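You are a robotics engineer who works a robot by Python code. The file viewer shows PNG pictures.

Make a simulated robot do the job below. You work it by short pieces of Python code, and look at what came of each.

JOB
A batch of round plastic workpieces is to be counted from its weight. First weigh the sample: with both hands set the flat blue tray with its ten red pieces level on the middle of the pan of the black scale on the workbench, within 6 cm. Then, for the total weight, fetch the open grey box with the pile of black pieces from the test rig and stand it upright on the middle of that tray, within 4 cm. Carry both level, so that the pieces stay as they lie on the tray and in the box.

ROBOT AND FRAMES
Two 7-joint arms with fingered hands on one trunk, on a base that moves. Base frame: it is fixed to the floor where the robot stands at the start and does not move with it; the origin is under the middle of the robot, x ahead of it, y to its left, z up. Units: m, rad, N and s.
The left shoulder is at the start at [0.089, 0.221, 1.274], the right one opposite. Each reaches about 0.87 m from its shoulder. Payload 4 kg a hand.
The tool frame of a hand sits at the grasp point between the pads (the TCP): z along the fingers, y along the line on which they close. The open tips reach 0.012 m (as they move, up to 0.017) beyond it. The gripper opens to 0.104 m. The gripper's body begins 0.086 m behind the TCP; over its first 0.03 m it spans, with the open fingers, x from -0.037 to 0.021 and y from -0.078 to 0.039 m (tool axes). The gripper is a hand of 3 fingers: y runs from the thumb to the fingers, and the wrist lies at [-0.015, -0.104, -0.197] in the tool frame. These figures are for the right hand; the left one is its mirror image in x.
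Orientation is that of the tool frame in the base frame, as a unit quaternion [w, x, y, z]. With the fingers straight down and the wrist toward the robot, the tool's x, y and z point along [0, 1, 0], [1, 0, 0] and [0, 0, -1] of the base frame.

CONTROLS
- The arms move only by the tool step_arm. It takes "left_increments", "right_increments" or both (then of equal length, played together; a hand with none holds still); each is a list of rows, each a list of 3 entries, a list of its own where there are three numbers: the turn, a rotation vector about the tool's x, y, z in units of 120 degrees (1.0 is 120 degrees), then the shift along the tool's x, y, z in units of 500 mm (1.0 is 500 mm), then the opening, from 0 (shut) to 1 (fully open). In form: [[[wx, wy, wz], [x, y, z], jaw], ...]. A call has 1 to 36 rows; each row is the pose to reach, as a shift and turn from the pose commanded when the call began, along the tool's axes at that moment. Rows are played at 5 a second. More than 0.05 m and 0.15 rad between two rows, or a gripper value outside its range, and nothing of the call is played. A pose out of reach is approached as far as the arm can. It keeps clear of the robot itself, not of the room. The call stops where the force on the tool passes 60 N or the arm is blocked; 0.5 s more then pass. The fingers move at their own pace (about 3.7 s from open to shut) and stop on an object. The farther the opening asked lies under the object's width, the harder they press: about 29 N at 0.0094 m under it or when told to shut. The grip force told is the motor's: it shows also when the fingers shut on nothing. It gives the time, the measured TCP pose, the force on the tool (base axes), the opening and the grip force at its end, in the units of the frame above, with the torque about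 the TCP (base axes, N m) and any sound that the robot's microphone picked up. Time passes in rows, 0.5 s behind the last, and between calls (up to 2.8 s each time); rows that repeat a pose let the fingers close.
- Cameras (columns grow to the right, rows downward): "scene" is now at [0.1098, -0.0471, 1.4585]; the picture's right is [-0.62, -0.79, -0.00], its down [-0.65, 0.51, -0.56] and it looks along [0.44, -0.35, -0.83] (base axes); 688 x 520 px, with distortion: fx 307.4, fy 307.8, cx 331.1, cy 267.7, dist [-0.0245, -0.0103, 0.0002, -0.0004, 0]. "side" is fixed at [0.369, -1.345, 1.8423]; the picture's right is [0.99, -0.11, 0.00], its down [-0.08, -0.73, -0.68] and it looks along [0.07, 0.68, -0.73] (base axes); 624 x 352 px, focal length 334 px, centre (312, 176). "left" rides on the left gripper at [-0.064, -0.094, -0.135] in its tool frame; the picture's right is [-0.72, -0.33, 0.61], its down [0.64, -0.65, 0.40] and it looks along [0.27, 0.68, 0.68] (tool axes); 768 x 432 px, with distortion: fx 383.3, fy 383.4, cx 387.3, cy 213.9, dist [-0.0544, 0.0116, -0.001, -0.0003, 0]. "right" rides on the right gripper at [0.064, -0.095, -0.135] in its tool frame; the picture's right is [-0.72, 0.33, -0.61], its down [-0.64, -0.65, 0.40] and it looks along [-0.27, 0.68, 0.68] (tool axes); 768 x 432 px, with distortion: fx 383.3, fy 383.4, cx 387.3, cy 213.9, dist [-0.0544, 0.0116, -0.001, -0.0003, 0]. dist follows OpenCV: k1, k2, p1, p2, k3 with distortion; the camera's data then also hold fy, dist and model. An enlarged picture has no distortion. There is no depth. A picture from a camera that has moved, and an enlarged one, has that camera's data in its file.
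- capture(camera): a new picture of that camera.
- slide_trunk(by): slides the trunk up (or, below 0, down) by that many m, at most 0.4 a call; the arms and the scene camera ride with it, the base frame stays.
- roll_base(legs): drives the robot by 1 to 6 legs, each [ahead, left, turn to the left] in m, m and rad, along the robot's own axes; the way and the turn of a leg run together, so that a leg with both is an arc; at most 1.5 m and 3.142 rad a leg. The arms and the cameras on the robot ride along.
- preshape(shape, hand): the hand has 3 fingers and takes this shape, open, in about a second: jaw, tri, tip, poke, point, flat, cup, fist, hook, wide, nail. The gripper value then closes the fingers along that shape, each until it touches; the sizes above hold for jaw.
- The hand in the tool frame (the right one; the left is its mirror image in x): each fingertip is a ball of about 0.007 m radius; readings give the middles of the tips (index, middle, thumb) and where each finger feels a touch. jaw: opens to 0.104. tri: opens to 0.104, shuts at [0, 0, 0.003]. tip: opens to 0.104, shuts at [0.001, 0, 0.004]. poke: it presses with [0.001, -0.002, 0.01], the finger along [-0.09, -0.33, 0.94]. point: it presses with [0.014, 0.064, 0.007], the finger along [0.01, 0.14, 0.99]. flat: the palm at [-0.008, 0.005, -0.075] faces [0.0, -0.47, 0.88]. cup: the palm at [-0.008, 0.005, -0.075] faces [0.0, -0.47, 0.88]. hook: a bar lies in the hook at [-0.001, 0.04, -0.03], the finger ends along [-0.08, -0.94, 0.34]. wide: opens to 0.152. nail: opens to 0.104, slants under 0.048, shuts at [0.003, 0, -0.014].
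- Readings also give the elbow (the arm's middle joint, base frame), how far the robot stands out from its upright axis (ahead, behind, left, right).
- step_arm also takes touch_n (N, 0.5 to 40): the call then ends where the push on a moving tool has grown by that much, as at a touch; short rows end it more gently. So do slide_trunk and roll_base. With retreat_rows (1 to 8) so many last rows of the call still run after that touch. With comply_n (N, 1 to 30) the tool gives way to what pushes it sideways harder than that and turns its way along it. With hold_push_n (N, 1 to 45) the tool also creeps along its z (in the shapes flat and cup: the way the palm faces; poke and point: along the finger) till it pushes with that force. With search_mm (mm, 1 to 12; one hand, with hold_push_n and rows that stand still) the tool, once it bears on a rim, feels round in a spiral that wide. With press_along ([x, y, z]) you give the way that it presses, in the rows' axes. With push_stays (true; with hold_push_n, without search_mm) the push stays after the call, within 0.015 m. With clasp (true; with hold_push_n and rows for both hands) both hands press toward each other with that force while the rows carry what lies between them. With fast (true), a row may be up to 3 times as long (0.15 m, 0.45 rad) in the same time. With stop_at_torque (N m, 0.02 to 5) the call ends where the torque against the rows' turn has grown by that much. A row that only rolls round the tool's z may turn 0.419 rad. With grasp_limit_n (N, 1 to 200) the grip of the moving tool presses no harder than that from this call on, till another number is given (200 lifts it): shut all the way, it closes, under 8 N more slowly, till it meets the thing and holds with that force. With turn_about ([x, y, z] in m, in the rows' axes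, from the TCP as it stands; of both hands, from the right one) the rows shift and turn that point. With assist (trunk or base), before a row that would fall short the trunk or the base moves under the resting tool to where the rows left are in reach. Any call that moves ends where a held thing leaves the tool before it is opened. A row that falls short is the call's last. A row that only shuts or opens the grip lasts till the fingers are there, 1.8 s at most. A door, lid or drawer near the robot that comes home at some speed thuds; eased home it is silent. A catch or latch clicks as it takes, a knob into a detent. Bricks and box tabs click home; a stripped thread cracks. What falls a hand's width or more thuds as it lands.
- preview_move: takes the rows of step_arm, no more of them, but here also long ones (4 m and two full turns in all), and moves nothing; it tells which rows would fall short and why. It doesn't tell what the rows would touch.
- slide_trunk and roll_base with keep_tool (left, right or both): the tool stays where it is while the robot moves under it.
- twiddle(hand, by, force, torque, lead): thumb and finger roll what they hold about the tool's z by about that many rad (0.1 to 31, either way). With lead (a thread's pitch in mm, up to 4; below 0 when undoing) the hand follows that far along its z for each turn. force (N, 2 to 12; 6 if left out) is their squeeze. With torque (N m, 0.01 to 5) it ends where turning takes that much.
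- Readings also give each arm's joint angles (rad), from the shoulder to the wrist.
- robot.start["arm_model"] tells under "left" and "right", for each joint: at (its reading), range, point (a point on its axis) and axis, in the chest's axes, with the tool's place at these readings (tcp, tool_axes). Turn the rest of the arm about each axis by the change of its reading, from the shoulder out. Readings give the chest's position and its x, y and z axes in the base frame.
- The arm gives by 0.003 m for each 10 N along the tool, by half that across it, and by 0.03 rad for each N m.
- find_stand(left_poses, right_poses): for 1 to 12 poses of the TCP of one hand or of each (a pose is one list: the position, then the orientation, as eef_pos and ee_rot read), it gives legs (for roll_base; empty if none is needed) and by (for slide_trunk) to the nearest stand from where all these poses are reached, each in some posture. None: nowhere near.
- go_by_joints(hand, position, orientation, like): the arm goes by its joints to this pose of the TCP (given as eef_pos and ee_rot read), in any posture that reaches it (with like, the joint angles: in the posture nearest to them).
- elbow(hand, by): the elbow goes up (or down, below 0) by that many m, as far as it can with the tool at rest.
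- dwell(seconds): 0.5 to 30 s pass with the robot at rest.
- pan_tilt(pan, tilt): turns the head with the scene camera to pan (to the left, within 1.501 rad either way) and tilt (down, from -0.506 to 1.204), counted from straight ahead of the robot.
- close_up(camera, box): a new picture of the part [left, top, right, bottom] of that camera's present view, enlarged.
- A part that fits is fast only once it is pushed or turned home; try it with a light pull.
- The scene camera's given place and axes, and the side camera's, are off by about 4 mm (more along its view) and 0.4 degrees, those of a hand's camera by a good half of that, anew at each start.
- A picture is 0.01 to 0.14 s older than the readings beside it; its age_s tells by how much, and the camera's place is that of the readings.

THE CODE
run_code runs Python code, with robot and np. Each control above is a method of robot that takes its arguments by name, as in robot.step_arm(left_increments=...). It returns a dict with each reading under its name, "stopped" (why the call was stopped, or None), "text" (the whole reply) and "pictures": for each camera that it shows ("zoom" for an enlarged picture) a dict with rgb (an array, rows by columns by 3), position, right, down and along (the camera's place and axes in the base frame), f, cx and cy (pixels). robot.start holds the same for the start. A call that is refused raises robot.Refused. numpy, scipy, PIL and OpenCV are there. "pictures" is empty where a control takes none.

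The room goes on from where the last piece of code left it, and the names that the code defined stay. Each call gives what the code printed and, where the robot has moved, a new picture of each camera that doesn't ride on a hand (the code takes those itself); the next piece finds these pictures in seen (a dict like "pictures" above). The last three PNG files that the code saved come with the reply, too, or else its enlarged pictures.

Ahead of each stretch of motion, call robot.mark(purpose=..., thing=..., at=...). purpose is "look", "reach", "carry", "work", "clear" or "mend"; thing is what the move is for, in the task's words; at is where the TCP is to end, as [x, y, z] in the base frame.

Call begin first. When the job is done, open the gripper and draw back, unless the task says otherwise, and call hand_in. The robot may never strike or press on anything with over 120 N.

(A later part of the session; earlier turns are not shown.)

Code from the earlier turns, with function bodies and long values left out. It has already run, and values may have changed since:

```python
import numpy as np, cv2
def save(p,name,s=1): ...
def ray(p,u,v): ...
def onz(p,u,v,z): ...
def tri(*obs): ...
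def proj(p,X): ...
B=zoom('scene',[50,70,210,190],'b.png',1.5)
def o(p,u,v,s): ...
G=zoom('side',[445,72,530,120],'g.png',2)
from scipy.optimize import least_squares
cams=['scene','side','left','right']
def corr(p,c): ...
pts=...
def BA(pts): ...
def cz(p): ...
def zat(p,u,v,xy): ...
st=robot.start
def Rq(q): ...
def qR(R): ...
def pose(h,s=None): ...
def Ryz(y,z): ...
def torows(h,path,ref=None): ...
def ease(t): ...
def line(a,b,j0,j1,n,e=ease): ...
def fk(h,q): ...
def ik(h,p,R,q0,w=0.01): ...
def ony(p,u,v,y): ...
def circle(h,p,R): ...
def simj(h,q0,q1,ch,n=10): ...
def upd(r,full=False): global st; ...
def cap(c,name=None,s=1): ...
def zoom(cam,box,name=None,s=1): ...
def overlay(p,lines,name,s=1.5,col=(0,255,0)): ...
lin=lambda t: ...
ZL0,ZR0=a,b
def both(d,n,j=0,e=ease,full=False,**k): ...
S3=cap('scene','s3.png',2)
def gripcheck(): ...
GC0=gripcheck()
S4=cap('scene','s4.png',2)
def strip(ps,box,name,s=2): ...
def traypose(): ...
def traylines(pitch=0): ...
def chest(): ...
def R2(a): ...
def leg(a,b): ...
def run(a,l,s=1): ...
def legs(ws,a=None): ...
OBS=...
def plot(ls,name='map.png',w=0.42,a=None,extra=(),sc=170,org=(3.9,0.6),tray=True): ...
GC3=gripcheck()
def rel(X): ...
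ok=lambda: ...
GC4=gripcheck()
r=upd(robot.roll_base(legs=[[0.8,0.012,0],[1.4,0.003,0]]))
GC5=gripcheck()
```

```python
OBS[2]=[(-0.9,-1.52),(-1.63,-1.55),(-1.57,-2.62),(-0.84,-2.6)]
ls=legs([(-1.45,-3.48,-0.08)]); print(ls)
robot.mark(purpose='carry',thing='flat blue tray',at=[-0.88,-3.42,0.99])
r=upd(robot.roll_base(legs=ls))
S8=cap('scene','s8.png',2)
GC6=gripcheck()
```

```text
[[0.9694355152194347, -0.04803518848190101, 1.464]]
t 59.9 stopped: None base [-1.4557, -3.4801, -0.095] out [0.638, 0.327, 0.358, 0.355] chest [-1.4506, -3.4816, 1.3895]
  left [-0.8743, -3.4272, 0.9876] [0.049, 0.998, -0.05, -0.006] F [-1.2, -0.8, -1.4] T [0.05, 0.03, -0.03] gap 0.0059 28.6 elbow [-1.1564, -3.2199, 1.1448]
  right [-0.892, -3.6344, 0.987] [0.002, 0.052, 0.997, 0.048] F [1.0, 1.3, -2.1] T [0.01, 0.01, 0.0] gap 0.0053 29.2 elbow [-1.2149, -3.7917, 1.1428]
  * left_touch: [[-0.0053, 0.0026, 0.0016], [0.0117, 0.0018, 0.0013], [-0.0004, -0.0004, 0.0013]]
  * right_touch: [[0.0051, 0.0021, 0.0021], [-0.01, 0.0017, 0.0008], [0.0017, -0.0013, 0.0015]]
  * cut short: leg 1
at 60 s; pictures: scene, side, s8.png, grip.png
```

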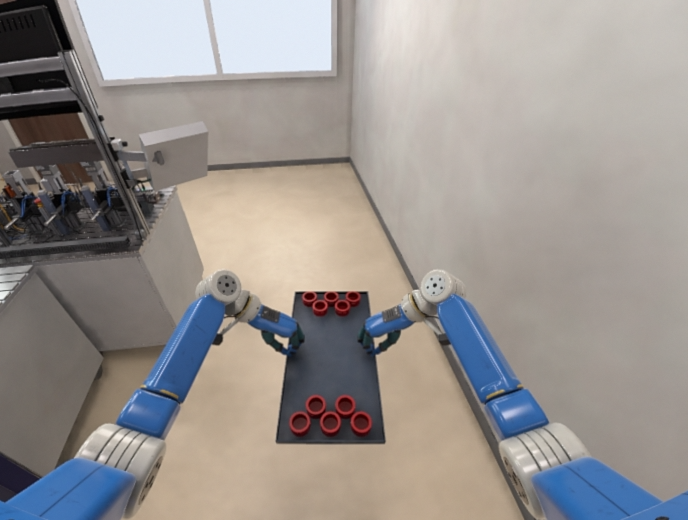

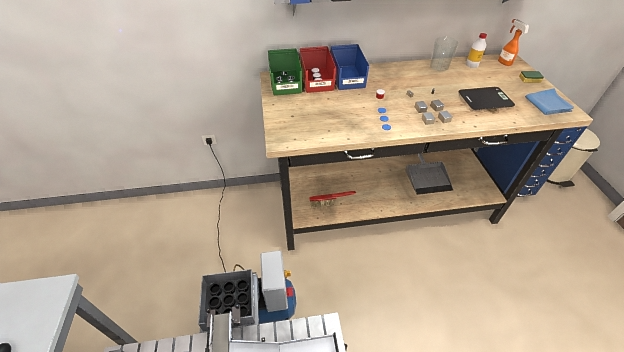

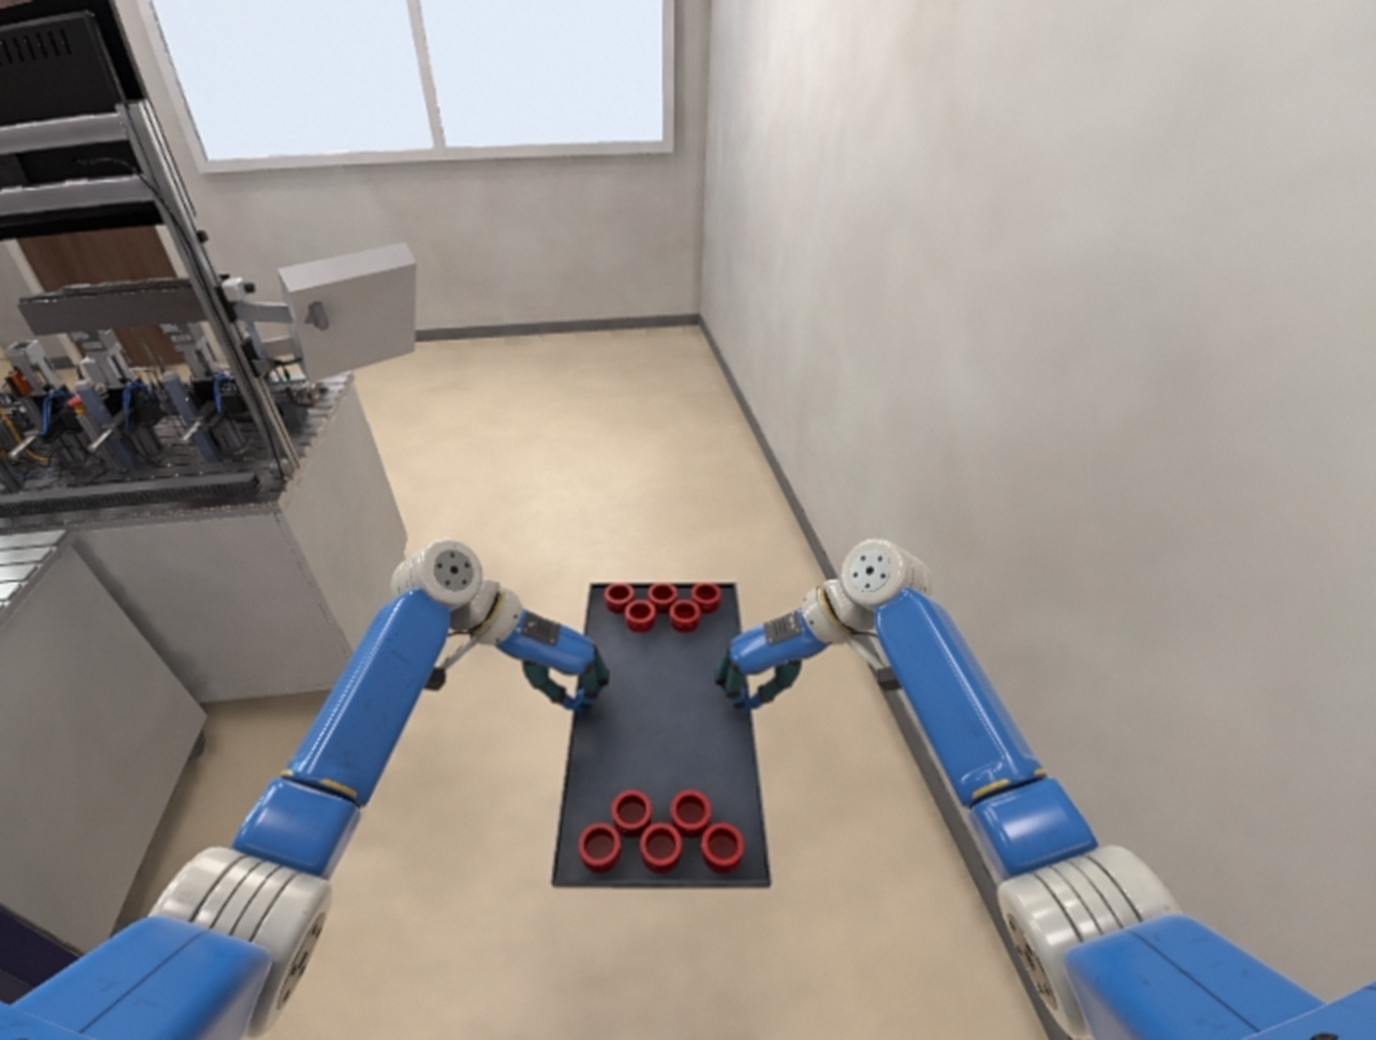

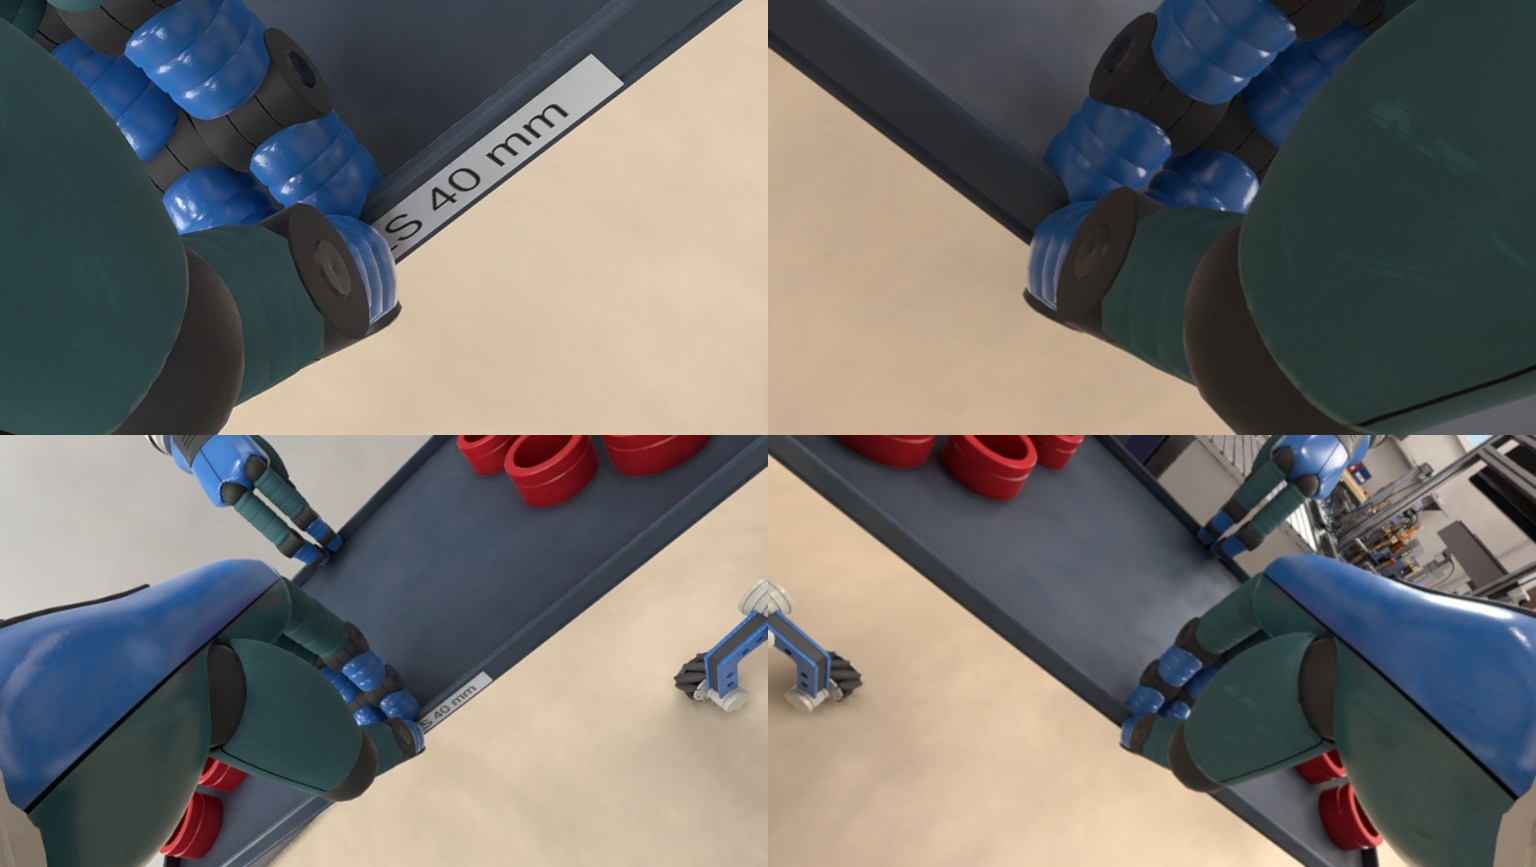

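```python
q=cz(S8)
def onx(p,u,v,x):
    o_,d=ray(p,u,v); return o_+d*(x-o_[0])/d[0]
print(tri(o(q,416,262,2),o(cz(S4),292,362,2),o(cz(S3),714,350,2)))
for x in (-0.1,0.1,0.3): print([onx(*o(q,u,v,2),x) for u,v in [(416,262),(403,243),(415,350)]])
print('wall',[onz(*o(q,u,v,2),0) for u,v in [(698,324),(820,565),(975,900)]])
OBS.append([(-0.1,-2.75),(-0.1,-3.1),(0.2,-3.1),(0.2,-2.75)])
H1=np.pi/2+0.043
ls=legs([(-0.9,-3.68,0.043),(0.35,-3.63,0.043),(1.1,-3.27,0.83),(1.42,-2.5,H1),(1.37,-1.2,H1)]); print(ls); plot(ls,w=0.36)
```

```text
(array([-0.0164, -3.1118,  1.2186]), [0.0398, 0.029, 0.0466])
[array([-0.1   , -3.1528,  1.2799]), array([-0.1   , -3.1381,  1.3134]), array([-0.1   , -3.1093,  1.1133])]
[array([ 0.1   , -3.0968,  1.2253]), array([ 0.1   , -3.0795,  1.2644]), array([ 0.1   , -3.0461,  1.0312])]
[array([ 0.3   , -3.0407,  1.1707]), array([ 0.3   , -3.021 ,  1.2153]), array([ 0.3   , -2.9828,  0.9492])]
wall [array([ 2.845 , -4.1258, -0.    ]), array([ 0.3636, -4.2537,  0.    ]), array([-0.8357, -4.288 ,  0.    ])]
[[0.5611541682733465, -0.18553305081561736, 0.138], [1.2509938905544953, -0.003779655450873824, 0.0], [0.8537374513773007, 0.00940854636550088, 0.7869999999999999], [0.8547145307104197, -0.03846282660830847, 0.7837963267948965], [1.3009476726765588, -0.00592899295379158, 0.0]]
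at 60 s; pictures: map.png
```

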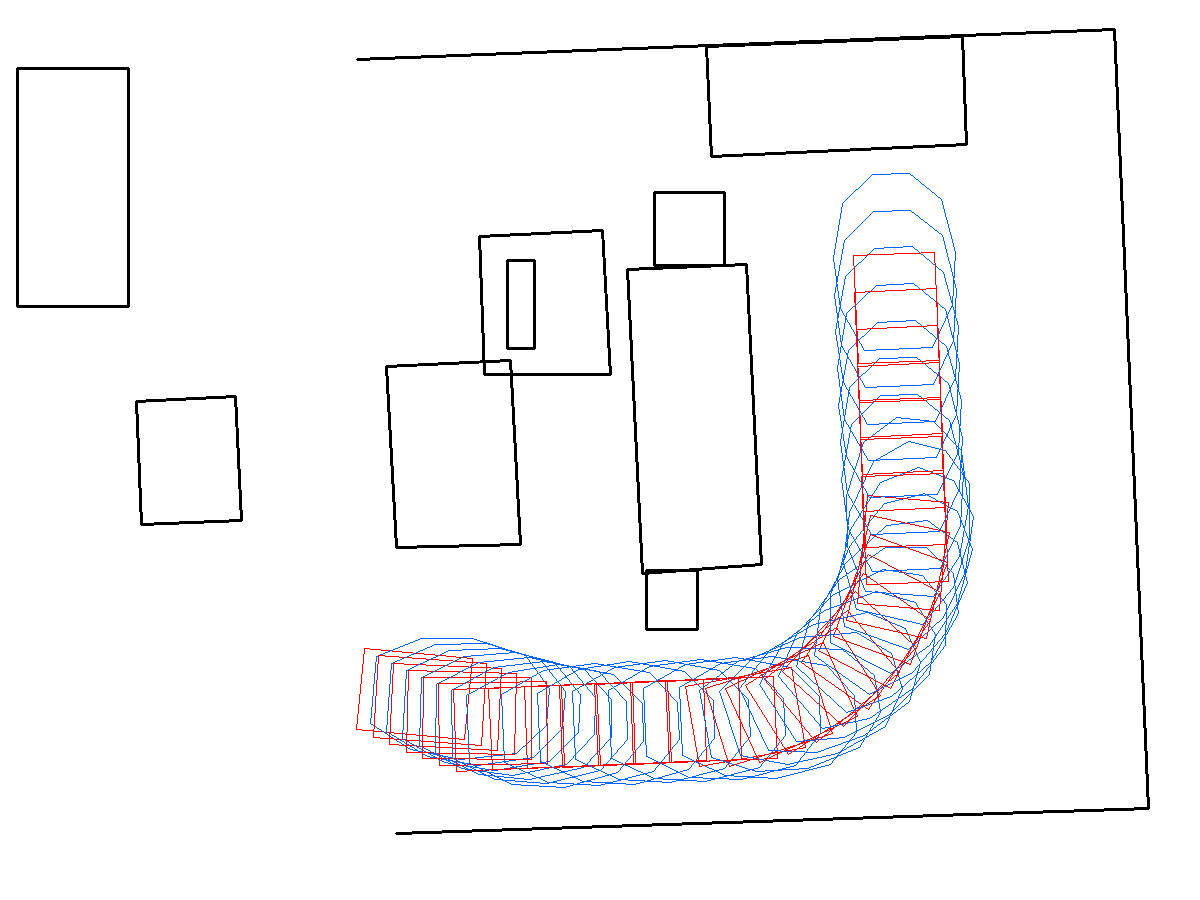

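```python
ls=legs([(-0.9,-3.70,0.03),(0.35,-3.67,0.043),(1.1,-3.3,0.83),(1.42,-2.5,H1),(1.365,-1.15,H1)])
robot.mark(purpose='carry',thing='flat blue tray',at=[1.24,-0.58,0.99])
r=upd(robot.roll_base(legs=ls))
S9=cap('scene','s9.png',2)
GC7=gripcheck()
```

```text
t 84.2 stopped: None base [1.3607, -1.1536, 1.612] out [0.636, 0.331, 0.358, 0.355] chest [1.3633, -1.1463, 1.3899]
  left [1.2312, -0.5817, 0.9878] [0.035, 0.692, 0.72, 0.035] F [-0.1, -0.5, -2.3] T [0.0, -0.01, -0.03] gap 0.006 29.5 elbow [1.0639, -0.8906, 1.1455]
  right [1.4402, -0.571, 0.9878] [0.034, 0.717, -0.695, -0.034] F [-0.3, 0.4, -2.2] T [0.01, 0.0, 0.0] gap 0.0055 29.0 elbow [1.6409, -0.8629, 1.1416]
  * left_touch: [[-0.0048, 0.0018, 0.0019], [0.0115, 0.0023, 0.0008], [-0.0016, -0.0015, 0.0015]]
  * right_touch: [[0.0055, 0.0016, 0.0024], [-0.0108, 0.0037, 0.0014], [0.0012, -0.0011, 0.0025]]
  * cut short: leg 3, 4
at 84 s; pictures: scene, side, s9.png, grip.png
```

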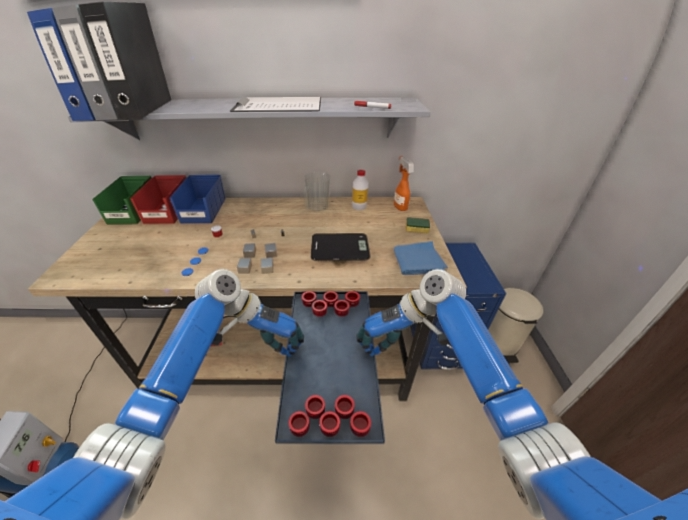

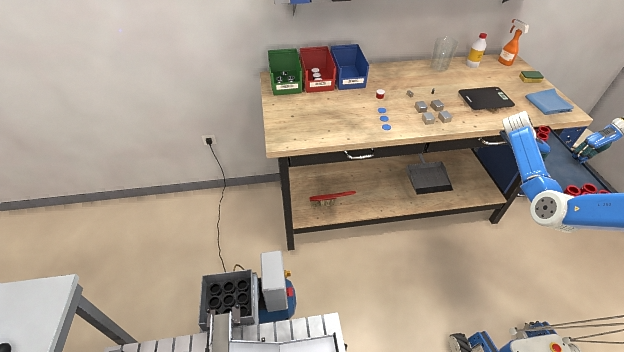

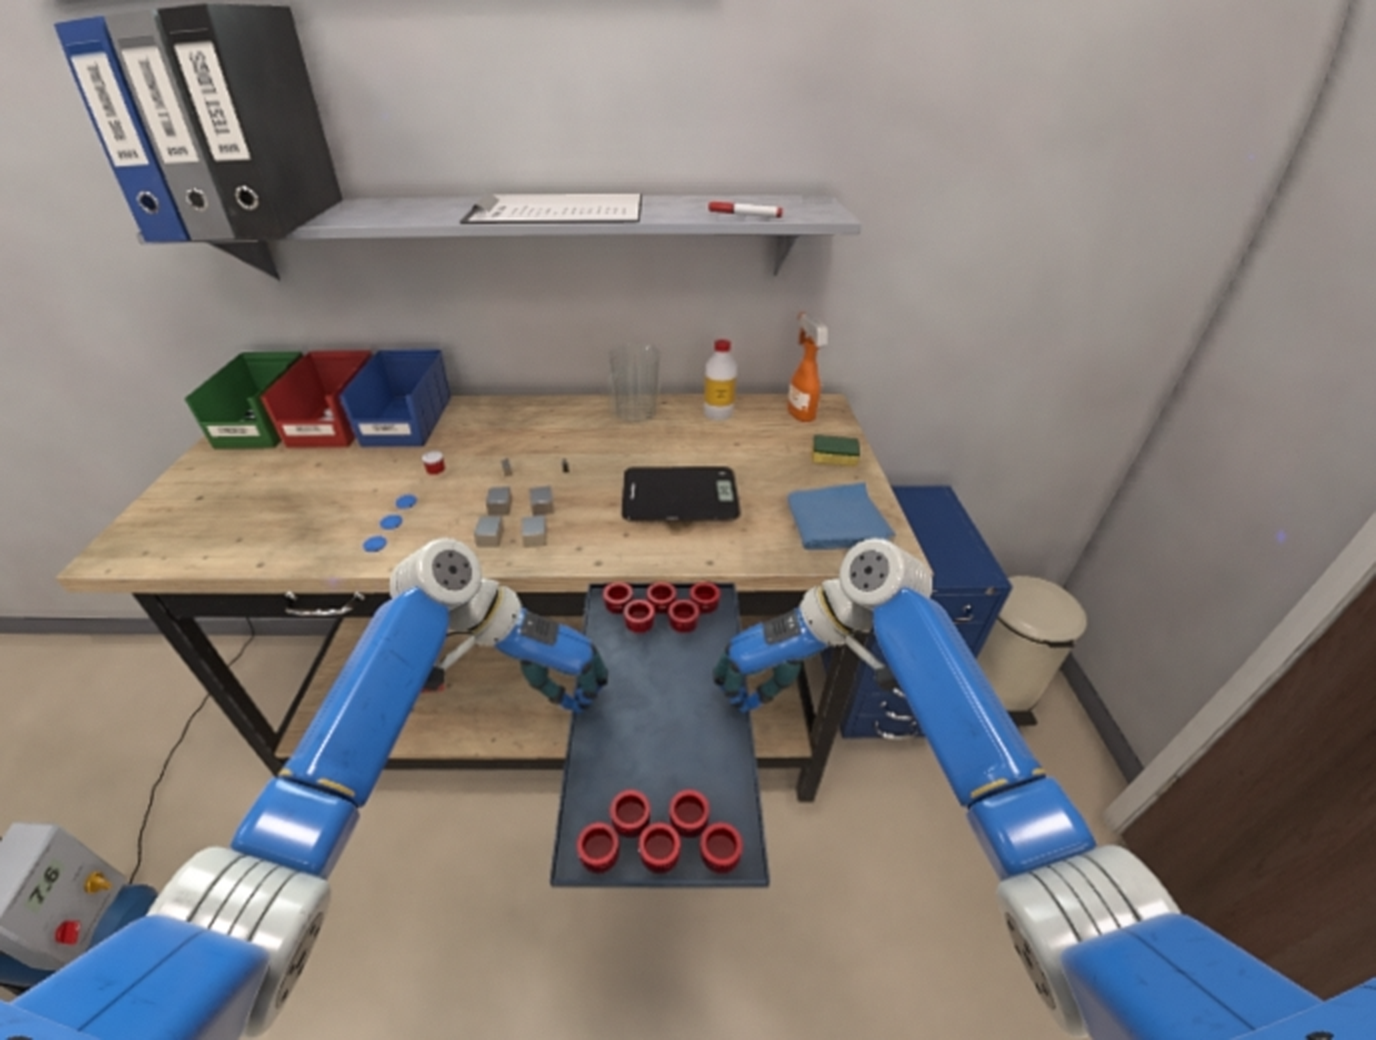

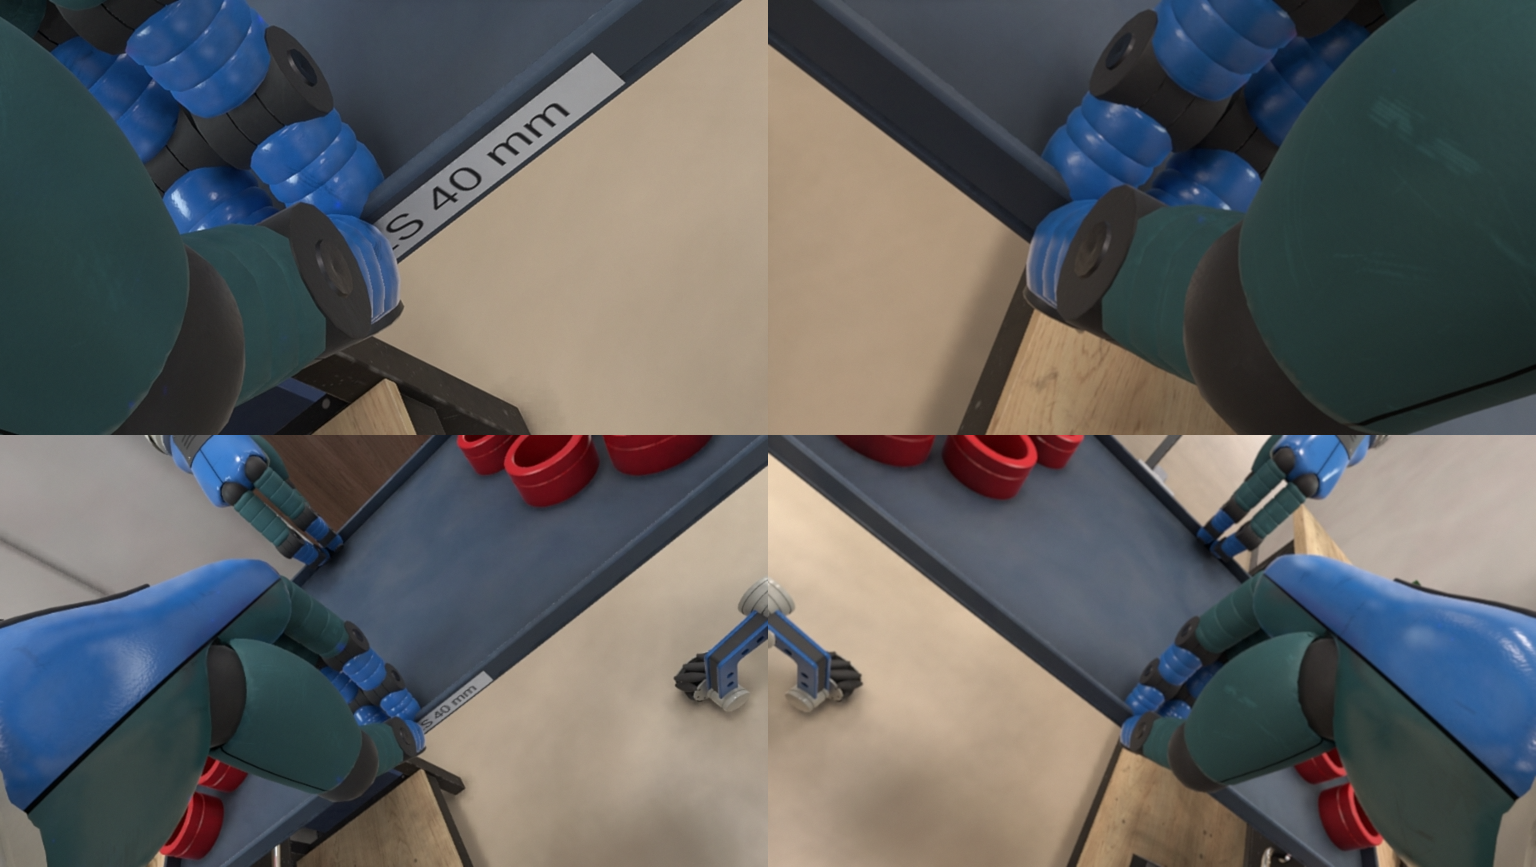

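```python
Q=zoom('scene',[285,205,400,292],'q.png',2)
U=zoom('side',[490,100,624,210],'u.png',2); overlay(U,traylines(),'u.png',2)
```

```text
at 84 s; pictures: q.png, u.png
```

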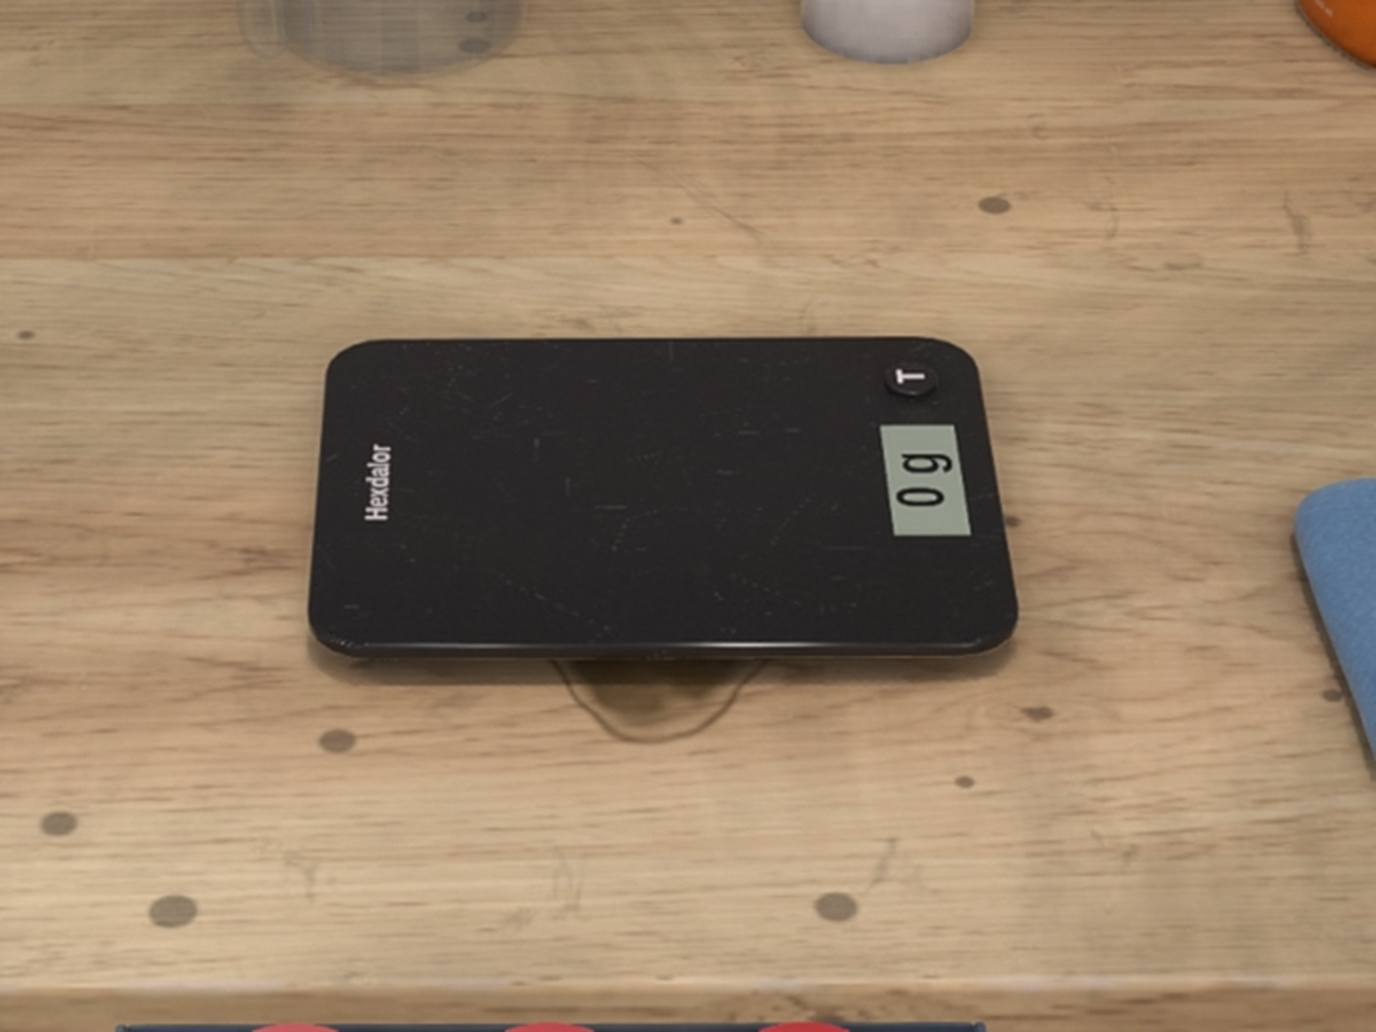

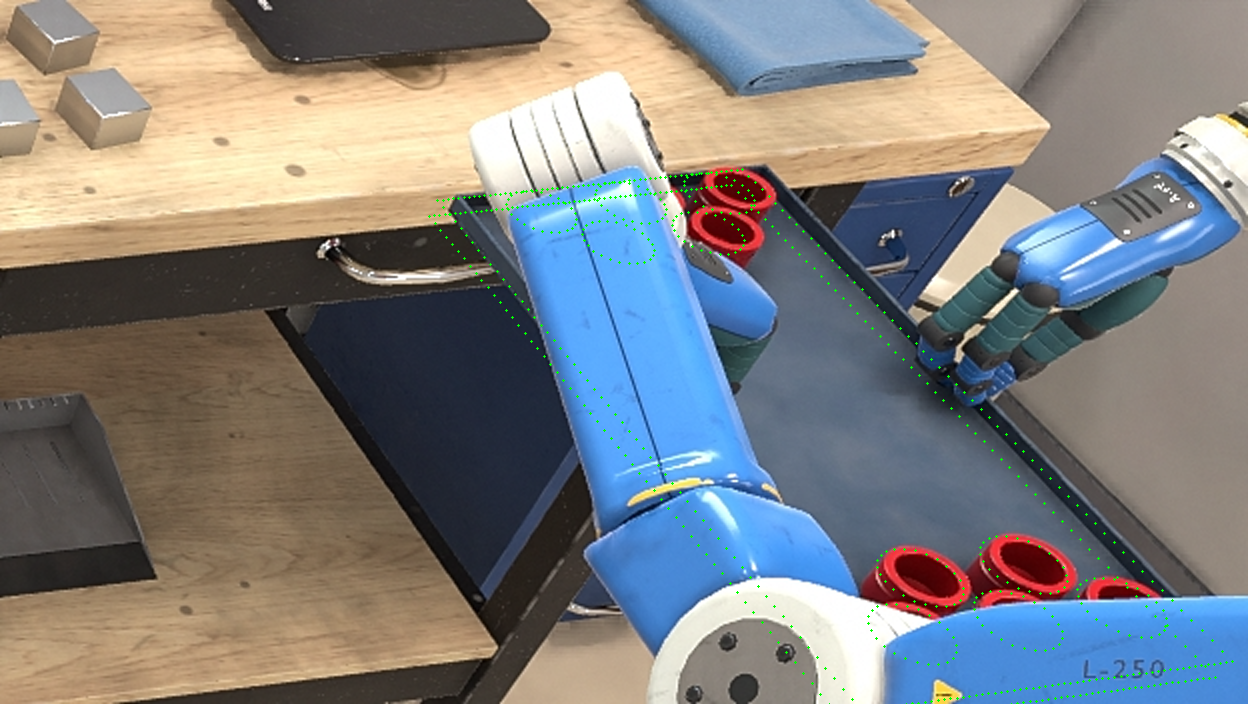

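```python
pts['d1'][1].append(o(Q,880,425,2));pts['d2'][1].append(o(Q,954,424,2));pts['d3'][1].append(o(Q,971,535,2));pts['d4'][1].append(o(Q,894,535,2))
pts['T'][1].append(o(Q,910,377,2));pts['logo'][1].append(o(Q,376,516,2));pts['k4'][1].append(o(Q,337,741,2))
pts['k8']=('bench',[o(G,650,79,2),o(Q,994,205,2)]); pts['k9']=('bench',[o(G,1045,625,2),o(Q,964,782,2),o(B,571,215,1.5)])
pts['k10']=('bench',[o(Q,173,911,2),o(B,822,341,1.5),o(U,296,171,2)]); pts['k11']=('bench',[o(Q,835,906,2),o(B,686,211,1.5)])
pts['tc1']=('tr',[o(Q,117,1026,2),o(U,451,199,2)]);pts['tc2']=('tr',[o(Q,984,1023,2),o(U,764,165,2)])
def BA(pts,fix={}):
    names=list(pts); groups=sorted({g for g,_ in pts.values() if g})
    X0=[tri(*pts[n][1])[0] if len(pts[n][1])>1 else onz(*pts[n][1][0],0.913) for n in names]
    def un(x): return {c:x[6*i:6*i+6] for i,c in enumerate(cams)},dict(zip(groups,x[24:24+len(groups)])),dict(zip(names,x[24+len(groups):].reshape(-1,3)))
    def res(x):
        cc,gz,X=un(x); r=[(gz[g]-z)/0.001 for g,z in fix.items()]
        for c in cams:
            k=1 if c in('scene','side') else 0.6
            r+=list(cc[c][:3]/(0.005*k))+list(cc[c][3:]/(np.array([0.003,0.003,0.005])*k))
        for n in names:
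            g,obs=pts[n]
            if g: r.append((X[n][2]-gz[g])/0.0003)
            for p,u,v in obs:
                d=np.linalg.norm(X[n]-p['position'])
                r+=list((proj(corr(p,cc[p['cam']]),X[n])[0]-[u,v])/p['f']/np.hypot(0.0015,0.001/d))
        return np.array(r)
    s=least_squares(res,np.r_[np.zeros(24),[0.91]*len(groups),np.ravel(X0)])
    print('cost',s.cost,len(s.fun))
    return un(s.x)
CC,GZ,XX=BA(pts,{'bench':0.9,'tr':0.988})
print(CC,GZ)
for n in ('d1','d2','d3','d4','T','logo','tc1','tc2','ff','nb'): print(n,XX[n])
b=np.array(st['robot x, y, heading']); zp=GZ['pan']
for n,(u,v) in dict(left=(316,490),right=(997,480),back=(650,338),front=(660,647),btn=(884,381),d1=(880,425),d4=(894,535),backL=(380,340),backR=(920,337)).items():
    X=onz(*o(cz(Q),u,v,2),zp); print(n,X,rel(X))
print('jug',onz(*o(cz(Q),400,72,2),0.9),'edge',onz(*o(cz(Q),660,985,2),0.9))
print('tray',[rel(onz(*o(cz(S9),u,v,2),0.988)) for u,v in [(588,584),(735,584),(768,884),(551,884)]],rel(traypose()[0]))
```

```text
cost 13.621485773672314 249
{'scene': array([ 0.002 , -0.0017,  0.0007, -0.0036, -0.0022,  0.0021]), 'side': array([ 0.0005, -0.0032, -0.0049, -0.0001, -0.0001,  0.0017]), 'left': array([ 0.    ,  0.0003,  0.0009, -0.0004, -0.0004,  0.0046]), 'right': array([-0.0017,  0.0004, -0.0011, -0.0005,  0.0012,  0.0033])} {'bench': np.float64(0.9007216286381519), 'pan': np.float64(0.9193021097141777), 'pc': np.float64(0.9254946060306161), 'rim': np.float64(0.9146094646027332), 'tr': np.float64(0.9880641121981382)}
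d1 [ 1.4202 -0.0202  0.9193]
d2 [ 1.4443 -0.0193  0.9193]
d3 [ 1.4468 -0.0794  0.9193]
d4 [ 1.4229 -0.0804  0.9193]
T [1.4306 0.0049 0.9211]
logo [ 1.259  -0.0771  0.9193]
tc1 [ 1.2214 -0.3803  0.988 ]
tc2 [ 1.4326 -0.3704  0.9881]
ff [ 0.6736 -0.2557  0.9146]
nb [ 0.2764 -0.0447  0.9146]
left [ 1.2381 -0.0637  0.9193] [1.094  0.0776 0.9193]
right [ 1.4569 -0.0495  0.9193] [ 1.0992 -0.1416  0.9193]
back [1.3434 0.0279 0.9193] [ 1.1812 -0.0314  0.9193]
front [ 1.3501 -0.1402  0.9193] [ 1.013  -0.0311  0.9193]
btn [1.4221 0.0053 0.9193] [ 1.1554 -0.1091  0.9193]
d1 [ 1.4201 -0.0203  0.9193] [ 1.1299 -0.106   0.9193]
d4 [ 1.4229 -0.0805  0.9193] [ 1.0697 -0.1063  0.9193]
backL [1.252  0.0231 0.9193] [1.1802 0.0602 0.9193]
backR [1.435  0.0322 0.9193] [ 1.1817 -0.1231  0.9193]
jug [1.2423 0.2377 0.9   ] edge [ 1.3529 -0.2681  0.9   ]
tray [array([0.7782, 0.1087, 0.988 ]), array([ 0.778 , -0.1028,  0.988 ]), array([ 0.3751, -0.0987,  0.988 ]), array([0.3751, 0.1065, 0.988 ])] [0.5778 0.0012 0.9868]
at 84 s; pictures: none, as the robot has not moved
```

```python
TT=np.r_[b[:2]+R2(b[2])@[1.097,0.002]]; print(TT)
robot.mark(purpose='carry',thing='flat blue tray',at=[float(TT[0]-0.104),float(TT[1]-0.004),0.933])
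r=upd(robot.roll_base(legs=[[0.52,-0.002,0.005]]))
S10=cap('scene')
Q2=zoom('scene',[230,280,440,450],'q.png',2)
G2=zoom('side',[420,50,560,130],'g.png',2)
R10=cap('right','r.png',1.5)
```

```text
[ 1.3135 -0.0576]
t 87.4 stopped: None base [1.3441, -0.6284, 1.615] out [0.636, 0.343, 0.358, 0.355] chest [1.3431, -0.6249, 1.3893]
  left [1.2101, -0.0599, 0.9882] [0.035, 0.691, 0.721, 0.035] F [0.9, -0.3, -2.6] T [-0.01, 0.02, -0.01] gap 0.006 29.0 elbow [1.0424, -0.3668, 1.1403]
  right [1.4175, -0.0499, 0.9897] [0.034, 0.718, -0.694, -0.034] F [-0.4, -0.5, -1.6] T [0.0, -0.01, 0.0] gap 0.0055 29.1 elbow [1.6186, -0.3426, 1.1423]
  * left_touch: [[-0.0048, 0.0019, 0.0017], [0.011, 0.0028, 0.0003], [-0.0012, -0.0011, 0.001]]
  * right_touch: [[0.0063, 0.0019, 0.0022], [-0.0109, 0.0034, 0.0012], [0.0016, -0.0009, 0.0024]]
at 87 s; pictures: scene, side, q.png, g.png, r.png
```

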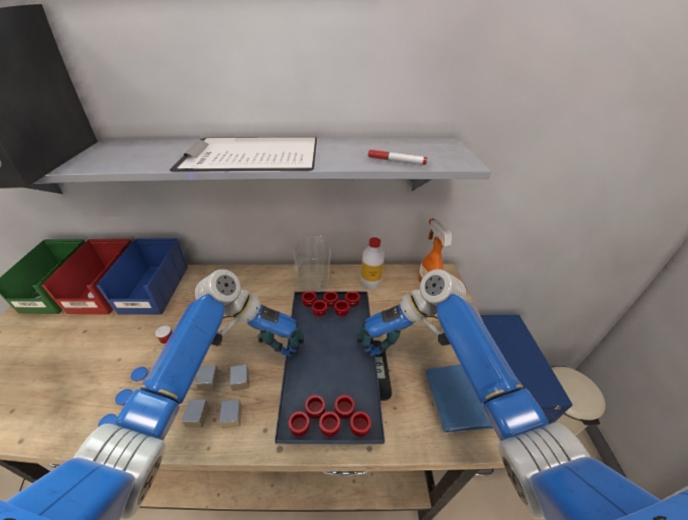

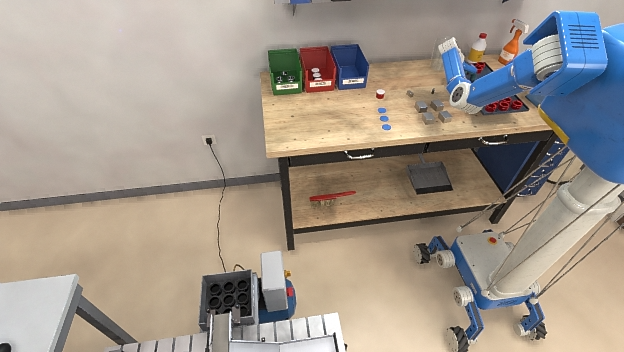

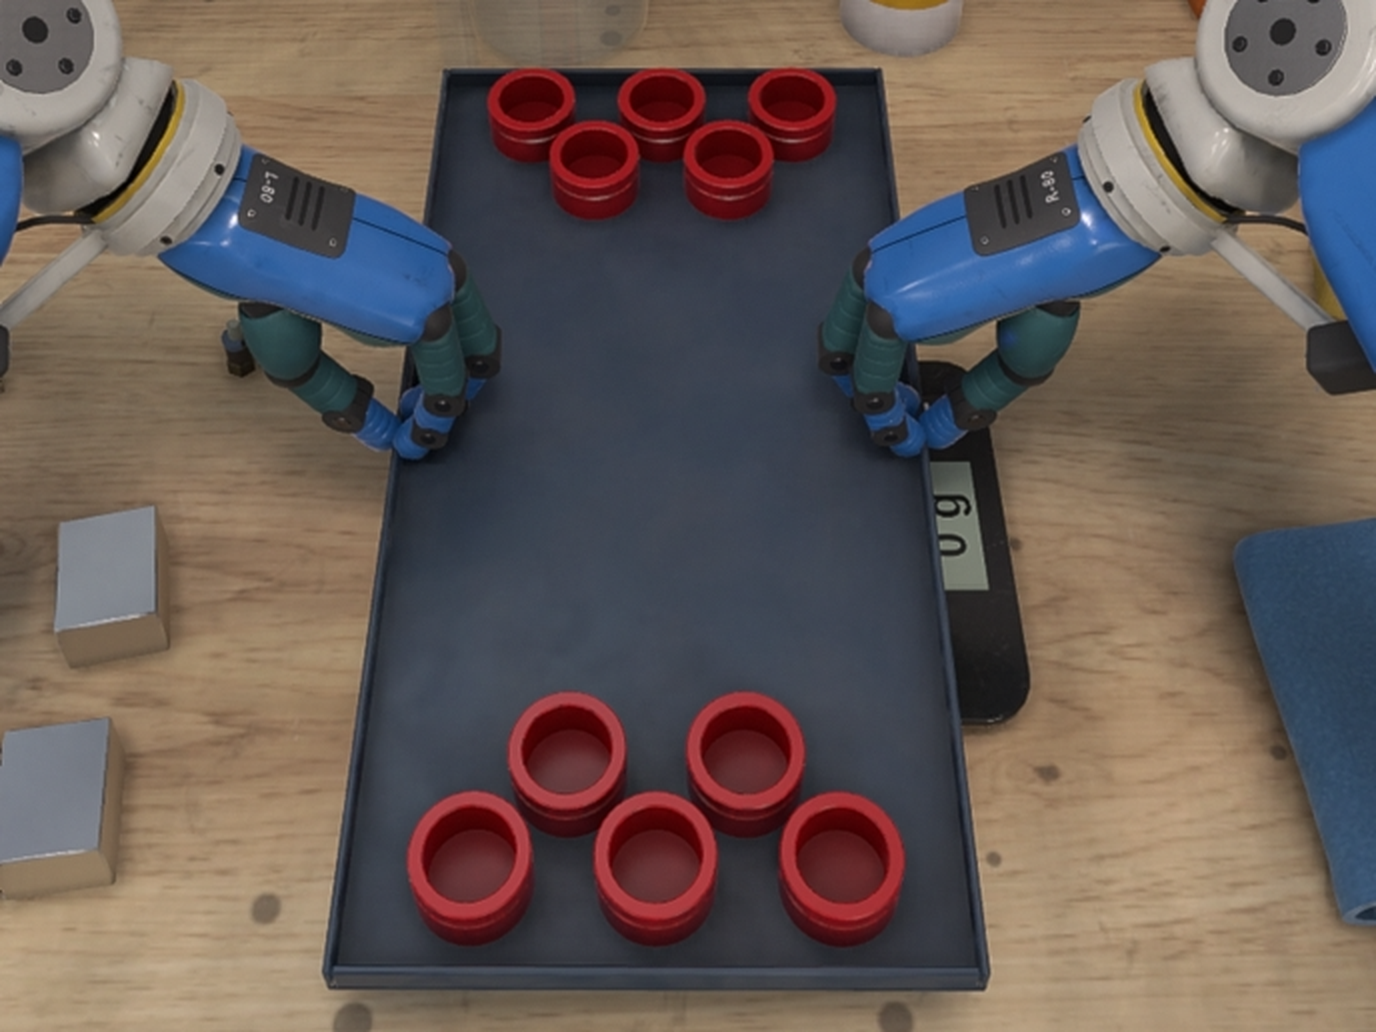

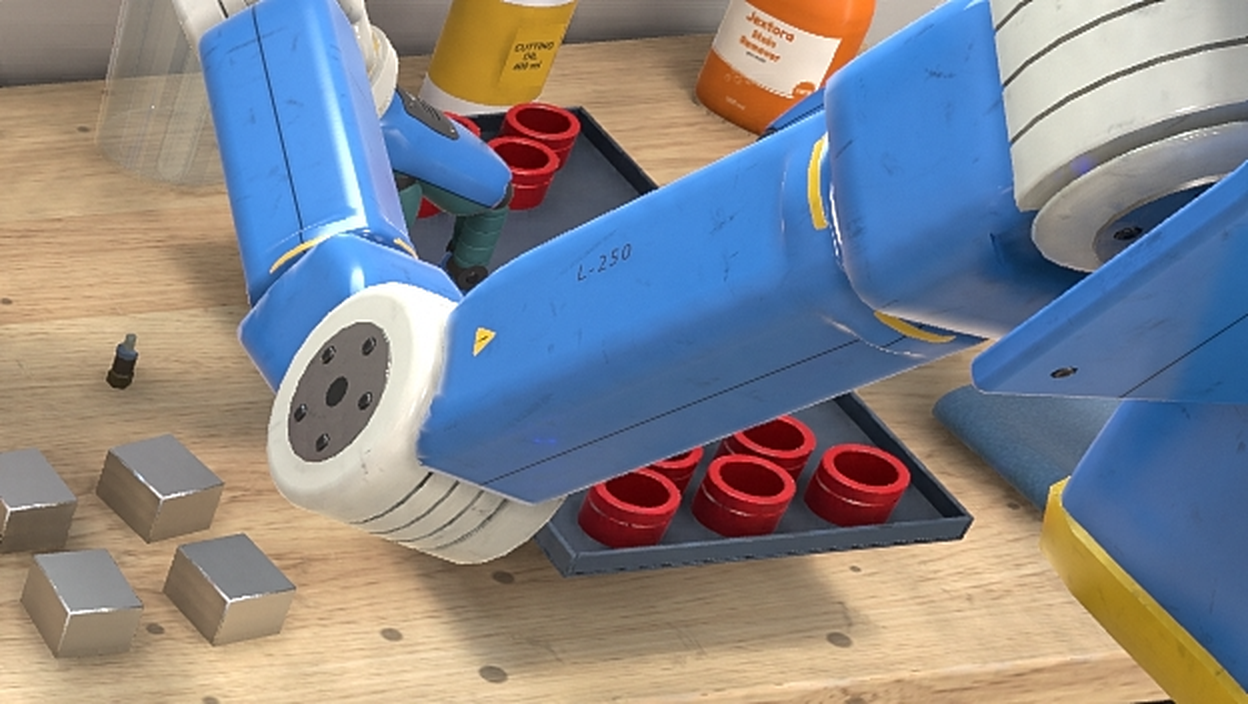

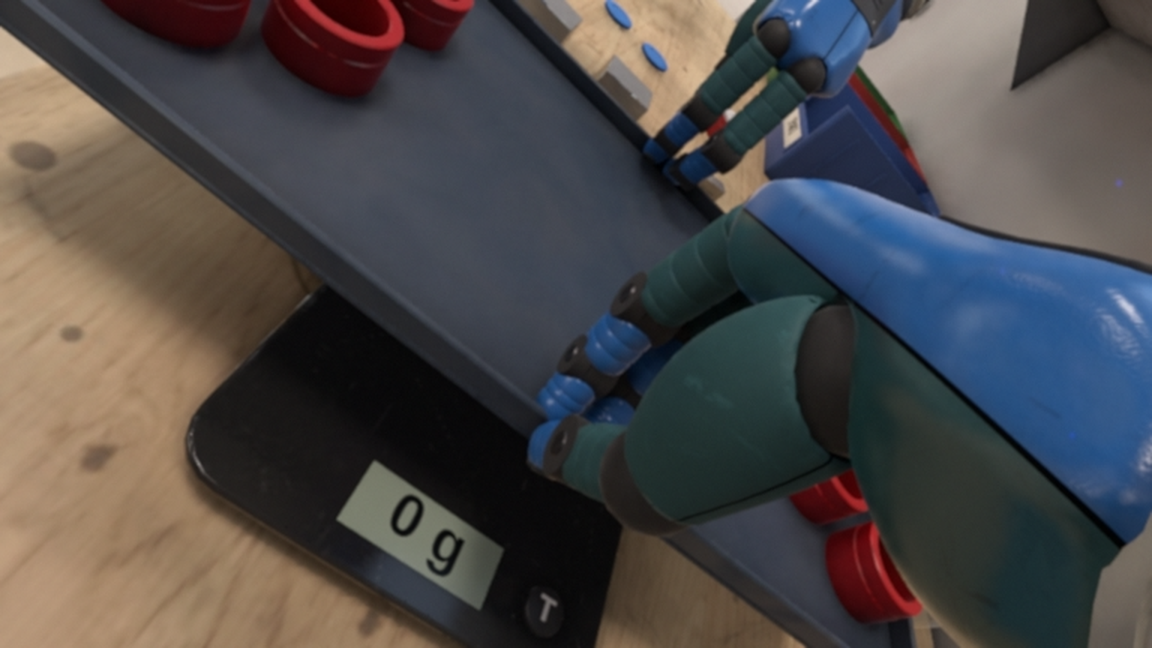

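```python
b=np.array(st['robot x, y, heading'])
for f in (cz,lambda p:p):
    print('pan',[rel(onz(*o(f(R10),u,v,1.5),zp)) for u,v in [(375,460),(504,549),(480,609),(337,519),(552,588)]])
    print('tray bottom edge',[rel(onz(*o(f(R10),u,v,1.5),0.9745)) for u,v in [(200,183),(325,282),(528,439),(700,566)]])
print('scene',[rel(onz(*o(cz(Q2),u,v,2),zp)) for u,v in [(969,462),(989,590),(940,361),(980,721)]])
print('tray',[rel(onz(*o(cz(Q2),u,v,2),0.9885)) for u,v in [(443,69),(881,68),(990,975),(323,972)]])
```

```text
pan [array([ 0.5449, -0.1064,  0.9193]), array([ 0.6042, -0.1063,  0.9193]), array([ 0.6041, -0.1298,  0.9193]), array([ 0.545 , -0.1303,  0.9193]), array([ 0.6297, -0.1085,  0.9193])]
tray bottom edge [array([ 0.4578, -0.1015,  0.9745]), array([ 0.4969, -0.1015,  0.9745]), array([ 0.571 , -0.1012,  0.9745]), array([ 0.6509, -0.0996,  0.9745])]
pan [array([ 0.5438, -0.1062,  0.9193]), array([ 0.604 , -0.1062,  0.9193]), array([ 0.6039, -0.13  ,  0.9193]), array([ 0.5439, -0.1305,  0.9193]), array([ 0.6299, -0.1084,  0.9193])]
tray bottom edge [array([ 0.455 , -0.1006,  0.9745]), array([ 0.495 , -0.1006,  0.9745]), array([ 0.5708, -0.1003,  0.9745]), array([ 0.6523, -0.0988,  0.9745])]
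scene [array([ 0.6046, -0.1271,  0.9193]), array([ 0.5442, -0.1276,  0.9193]), array([ 0.6577, -0.1206,  0.9193]), array([ 0.4893, -0.1168,  0.9193])]
tray [array([0.7767, 0.1113, 0.9885]), array([ 0.7772, -0.0993,  0.9885]), array([ 0.3731, -0.0971,  0.9885]), array([0.3739, 0.1117, 0.9885])]
at 87 s; pictures: none, as the robot has not moved
```

```python
r=upd(robot.slide_trunk(by=-0.058,touch_n=2.5),True)
R11=cap('right','r.png',1.5);L11=cap('left','l.png',1.5)
G2=zoom('side',[420,50,560,130],'g.png',2)
```

```text
time: 91.5
left_eef_pos: [1.2093, -0.0582, 0.9316]
left_ee_rot: [0.036, 0.691, 0.721, 0.034]
left_ft_force: [-0.4, -0.2, -0.4]
left_torque: [0.0, 0.03, -0.01]
left_finger_gap: 0.006
left_gripper_force: 29.2
left_shape: jaw
left_fingertips: [[-0.0048, 0.0059, 0.002], [0.0117, 0.007, 0.0022], [-0.0017, -0.0056, 0.0012]]
left_touch: [[-0.0044, 0.0019, 0.0021], [0.0112, 0.0016, 0.0012], [-0.0008, -0.001, 0.0015]]
left_joint angles: [0.548, 0.281, -0.148, 1.262, 1.091, -1.564, -1.293]
left_elbow: [1.0405, -0.3684, 1.0911]
right_eef_pos: [1.4171, -0.0481, 0.9311]
right_ee_rot: [0.035, 0.718, -0.694, -0.033]
right_ft_force: [0.2, 0.4, -1.5]
right_torque: [0.01, -0.02, -0.01]
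right_finger_gap: 0.0055
right_gripper_force: 29.3
right_shape: jaw
right_fingertips: [[0.0055, 0.0066, 0.0024], [-0.0119, 0.0073, 0.0024], [0.0009, -0.0045, 0.0011]]
right_touch: [[0.0057, 0.0018, 0.0022], [-0.0103, 0.003, 0.0012], [0.0003, -0.001, 0.0011]]
right_joint angles: [0.548, 0.271, -0.164, 1.269, 1.079, -1.543, -1.269]
right_elbow: [1.6156, -0.3444, 1.0903]
trunk travel left (down, up): [-0.753, 0.187]
robot x, y, heading: [1.3441, -0.6286, 1.615]
stands out: [0.637, 0.343, 0.357, 0.354]
chest position: [1.3433, -0.6231, 1.3361]
chest axes: [[-0.0442, 0.999, -0.0034], [-0.999, -0.0442, 0.0], [-0.0002, 0.0034, 1.0]]
head pan, tilt: [0.0, 0.698]
stopped: the force on the tool changed by as much as was asked; the commanded pose is now the measured one
at 92 s; pictures: scene, side, r.png, l.png, g.png
```

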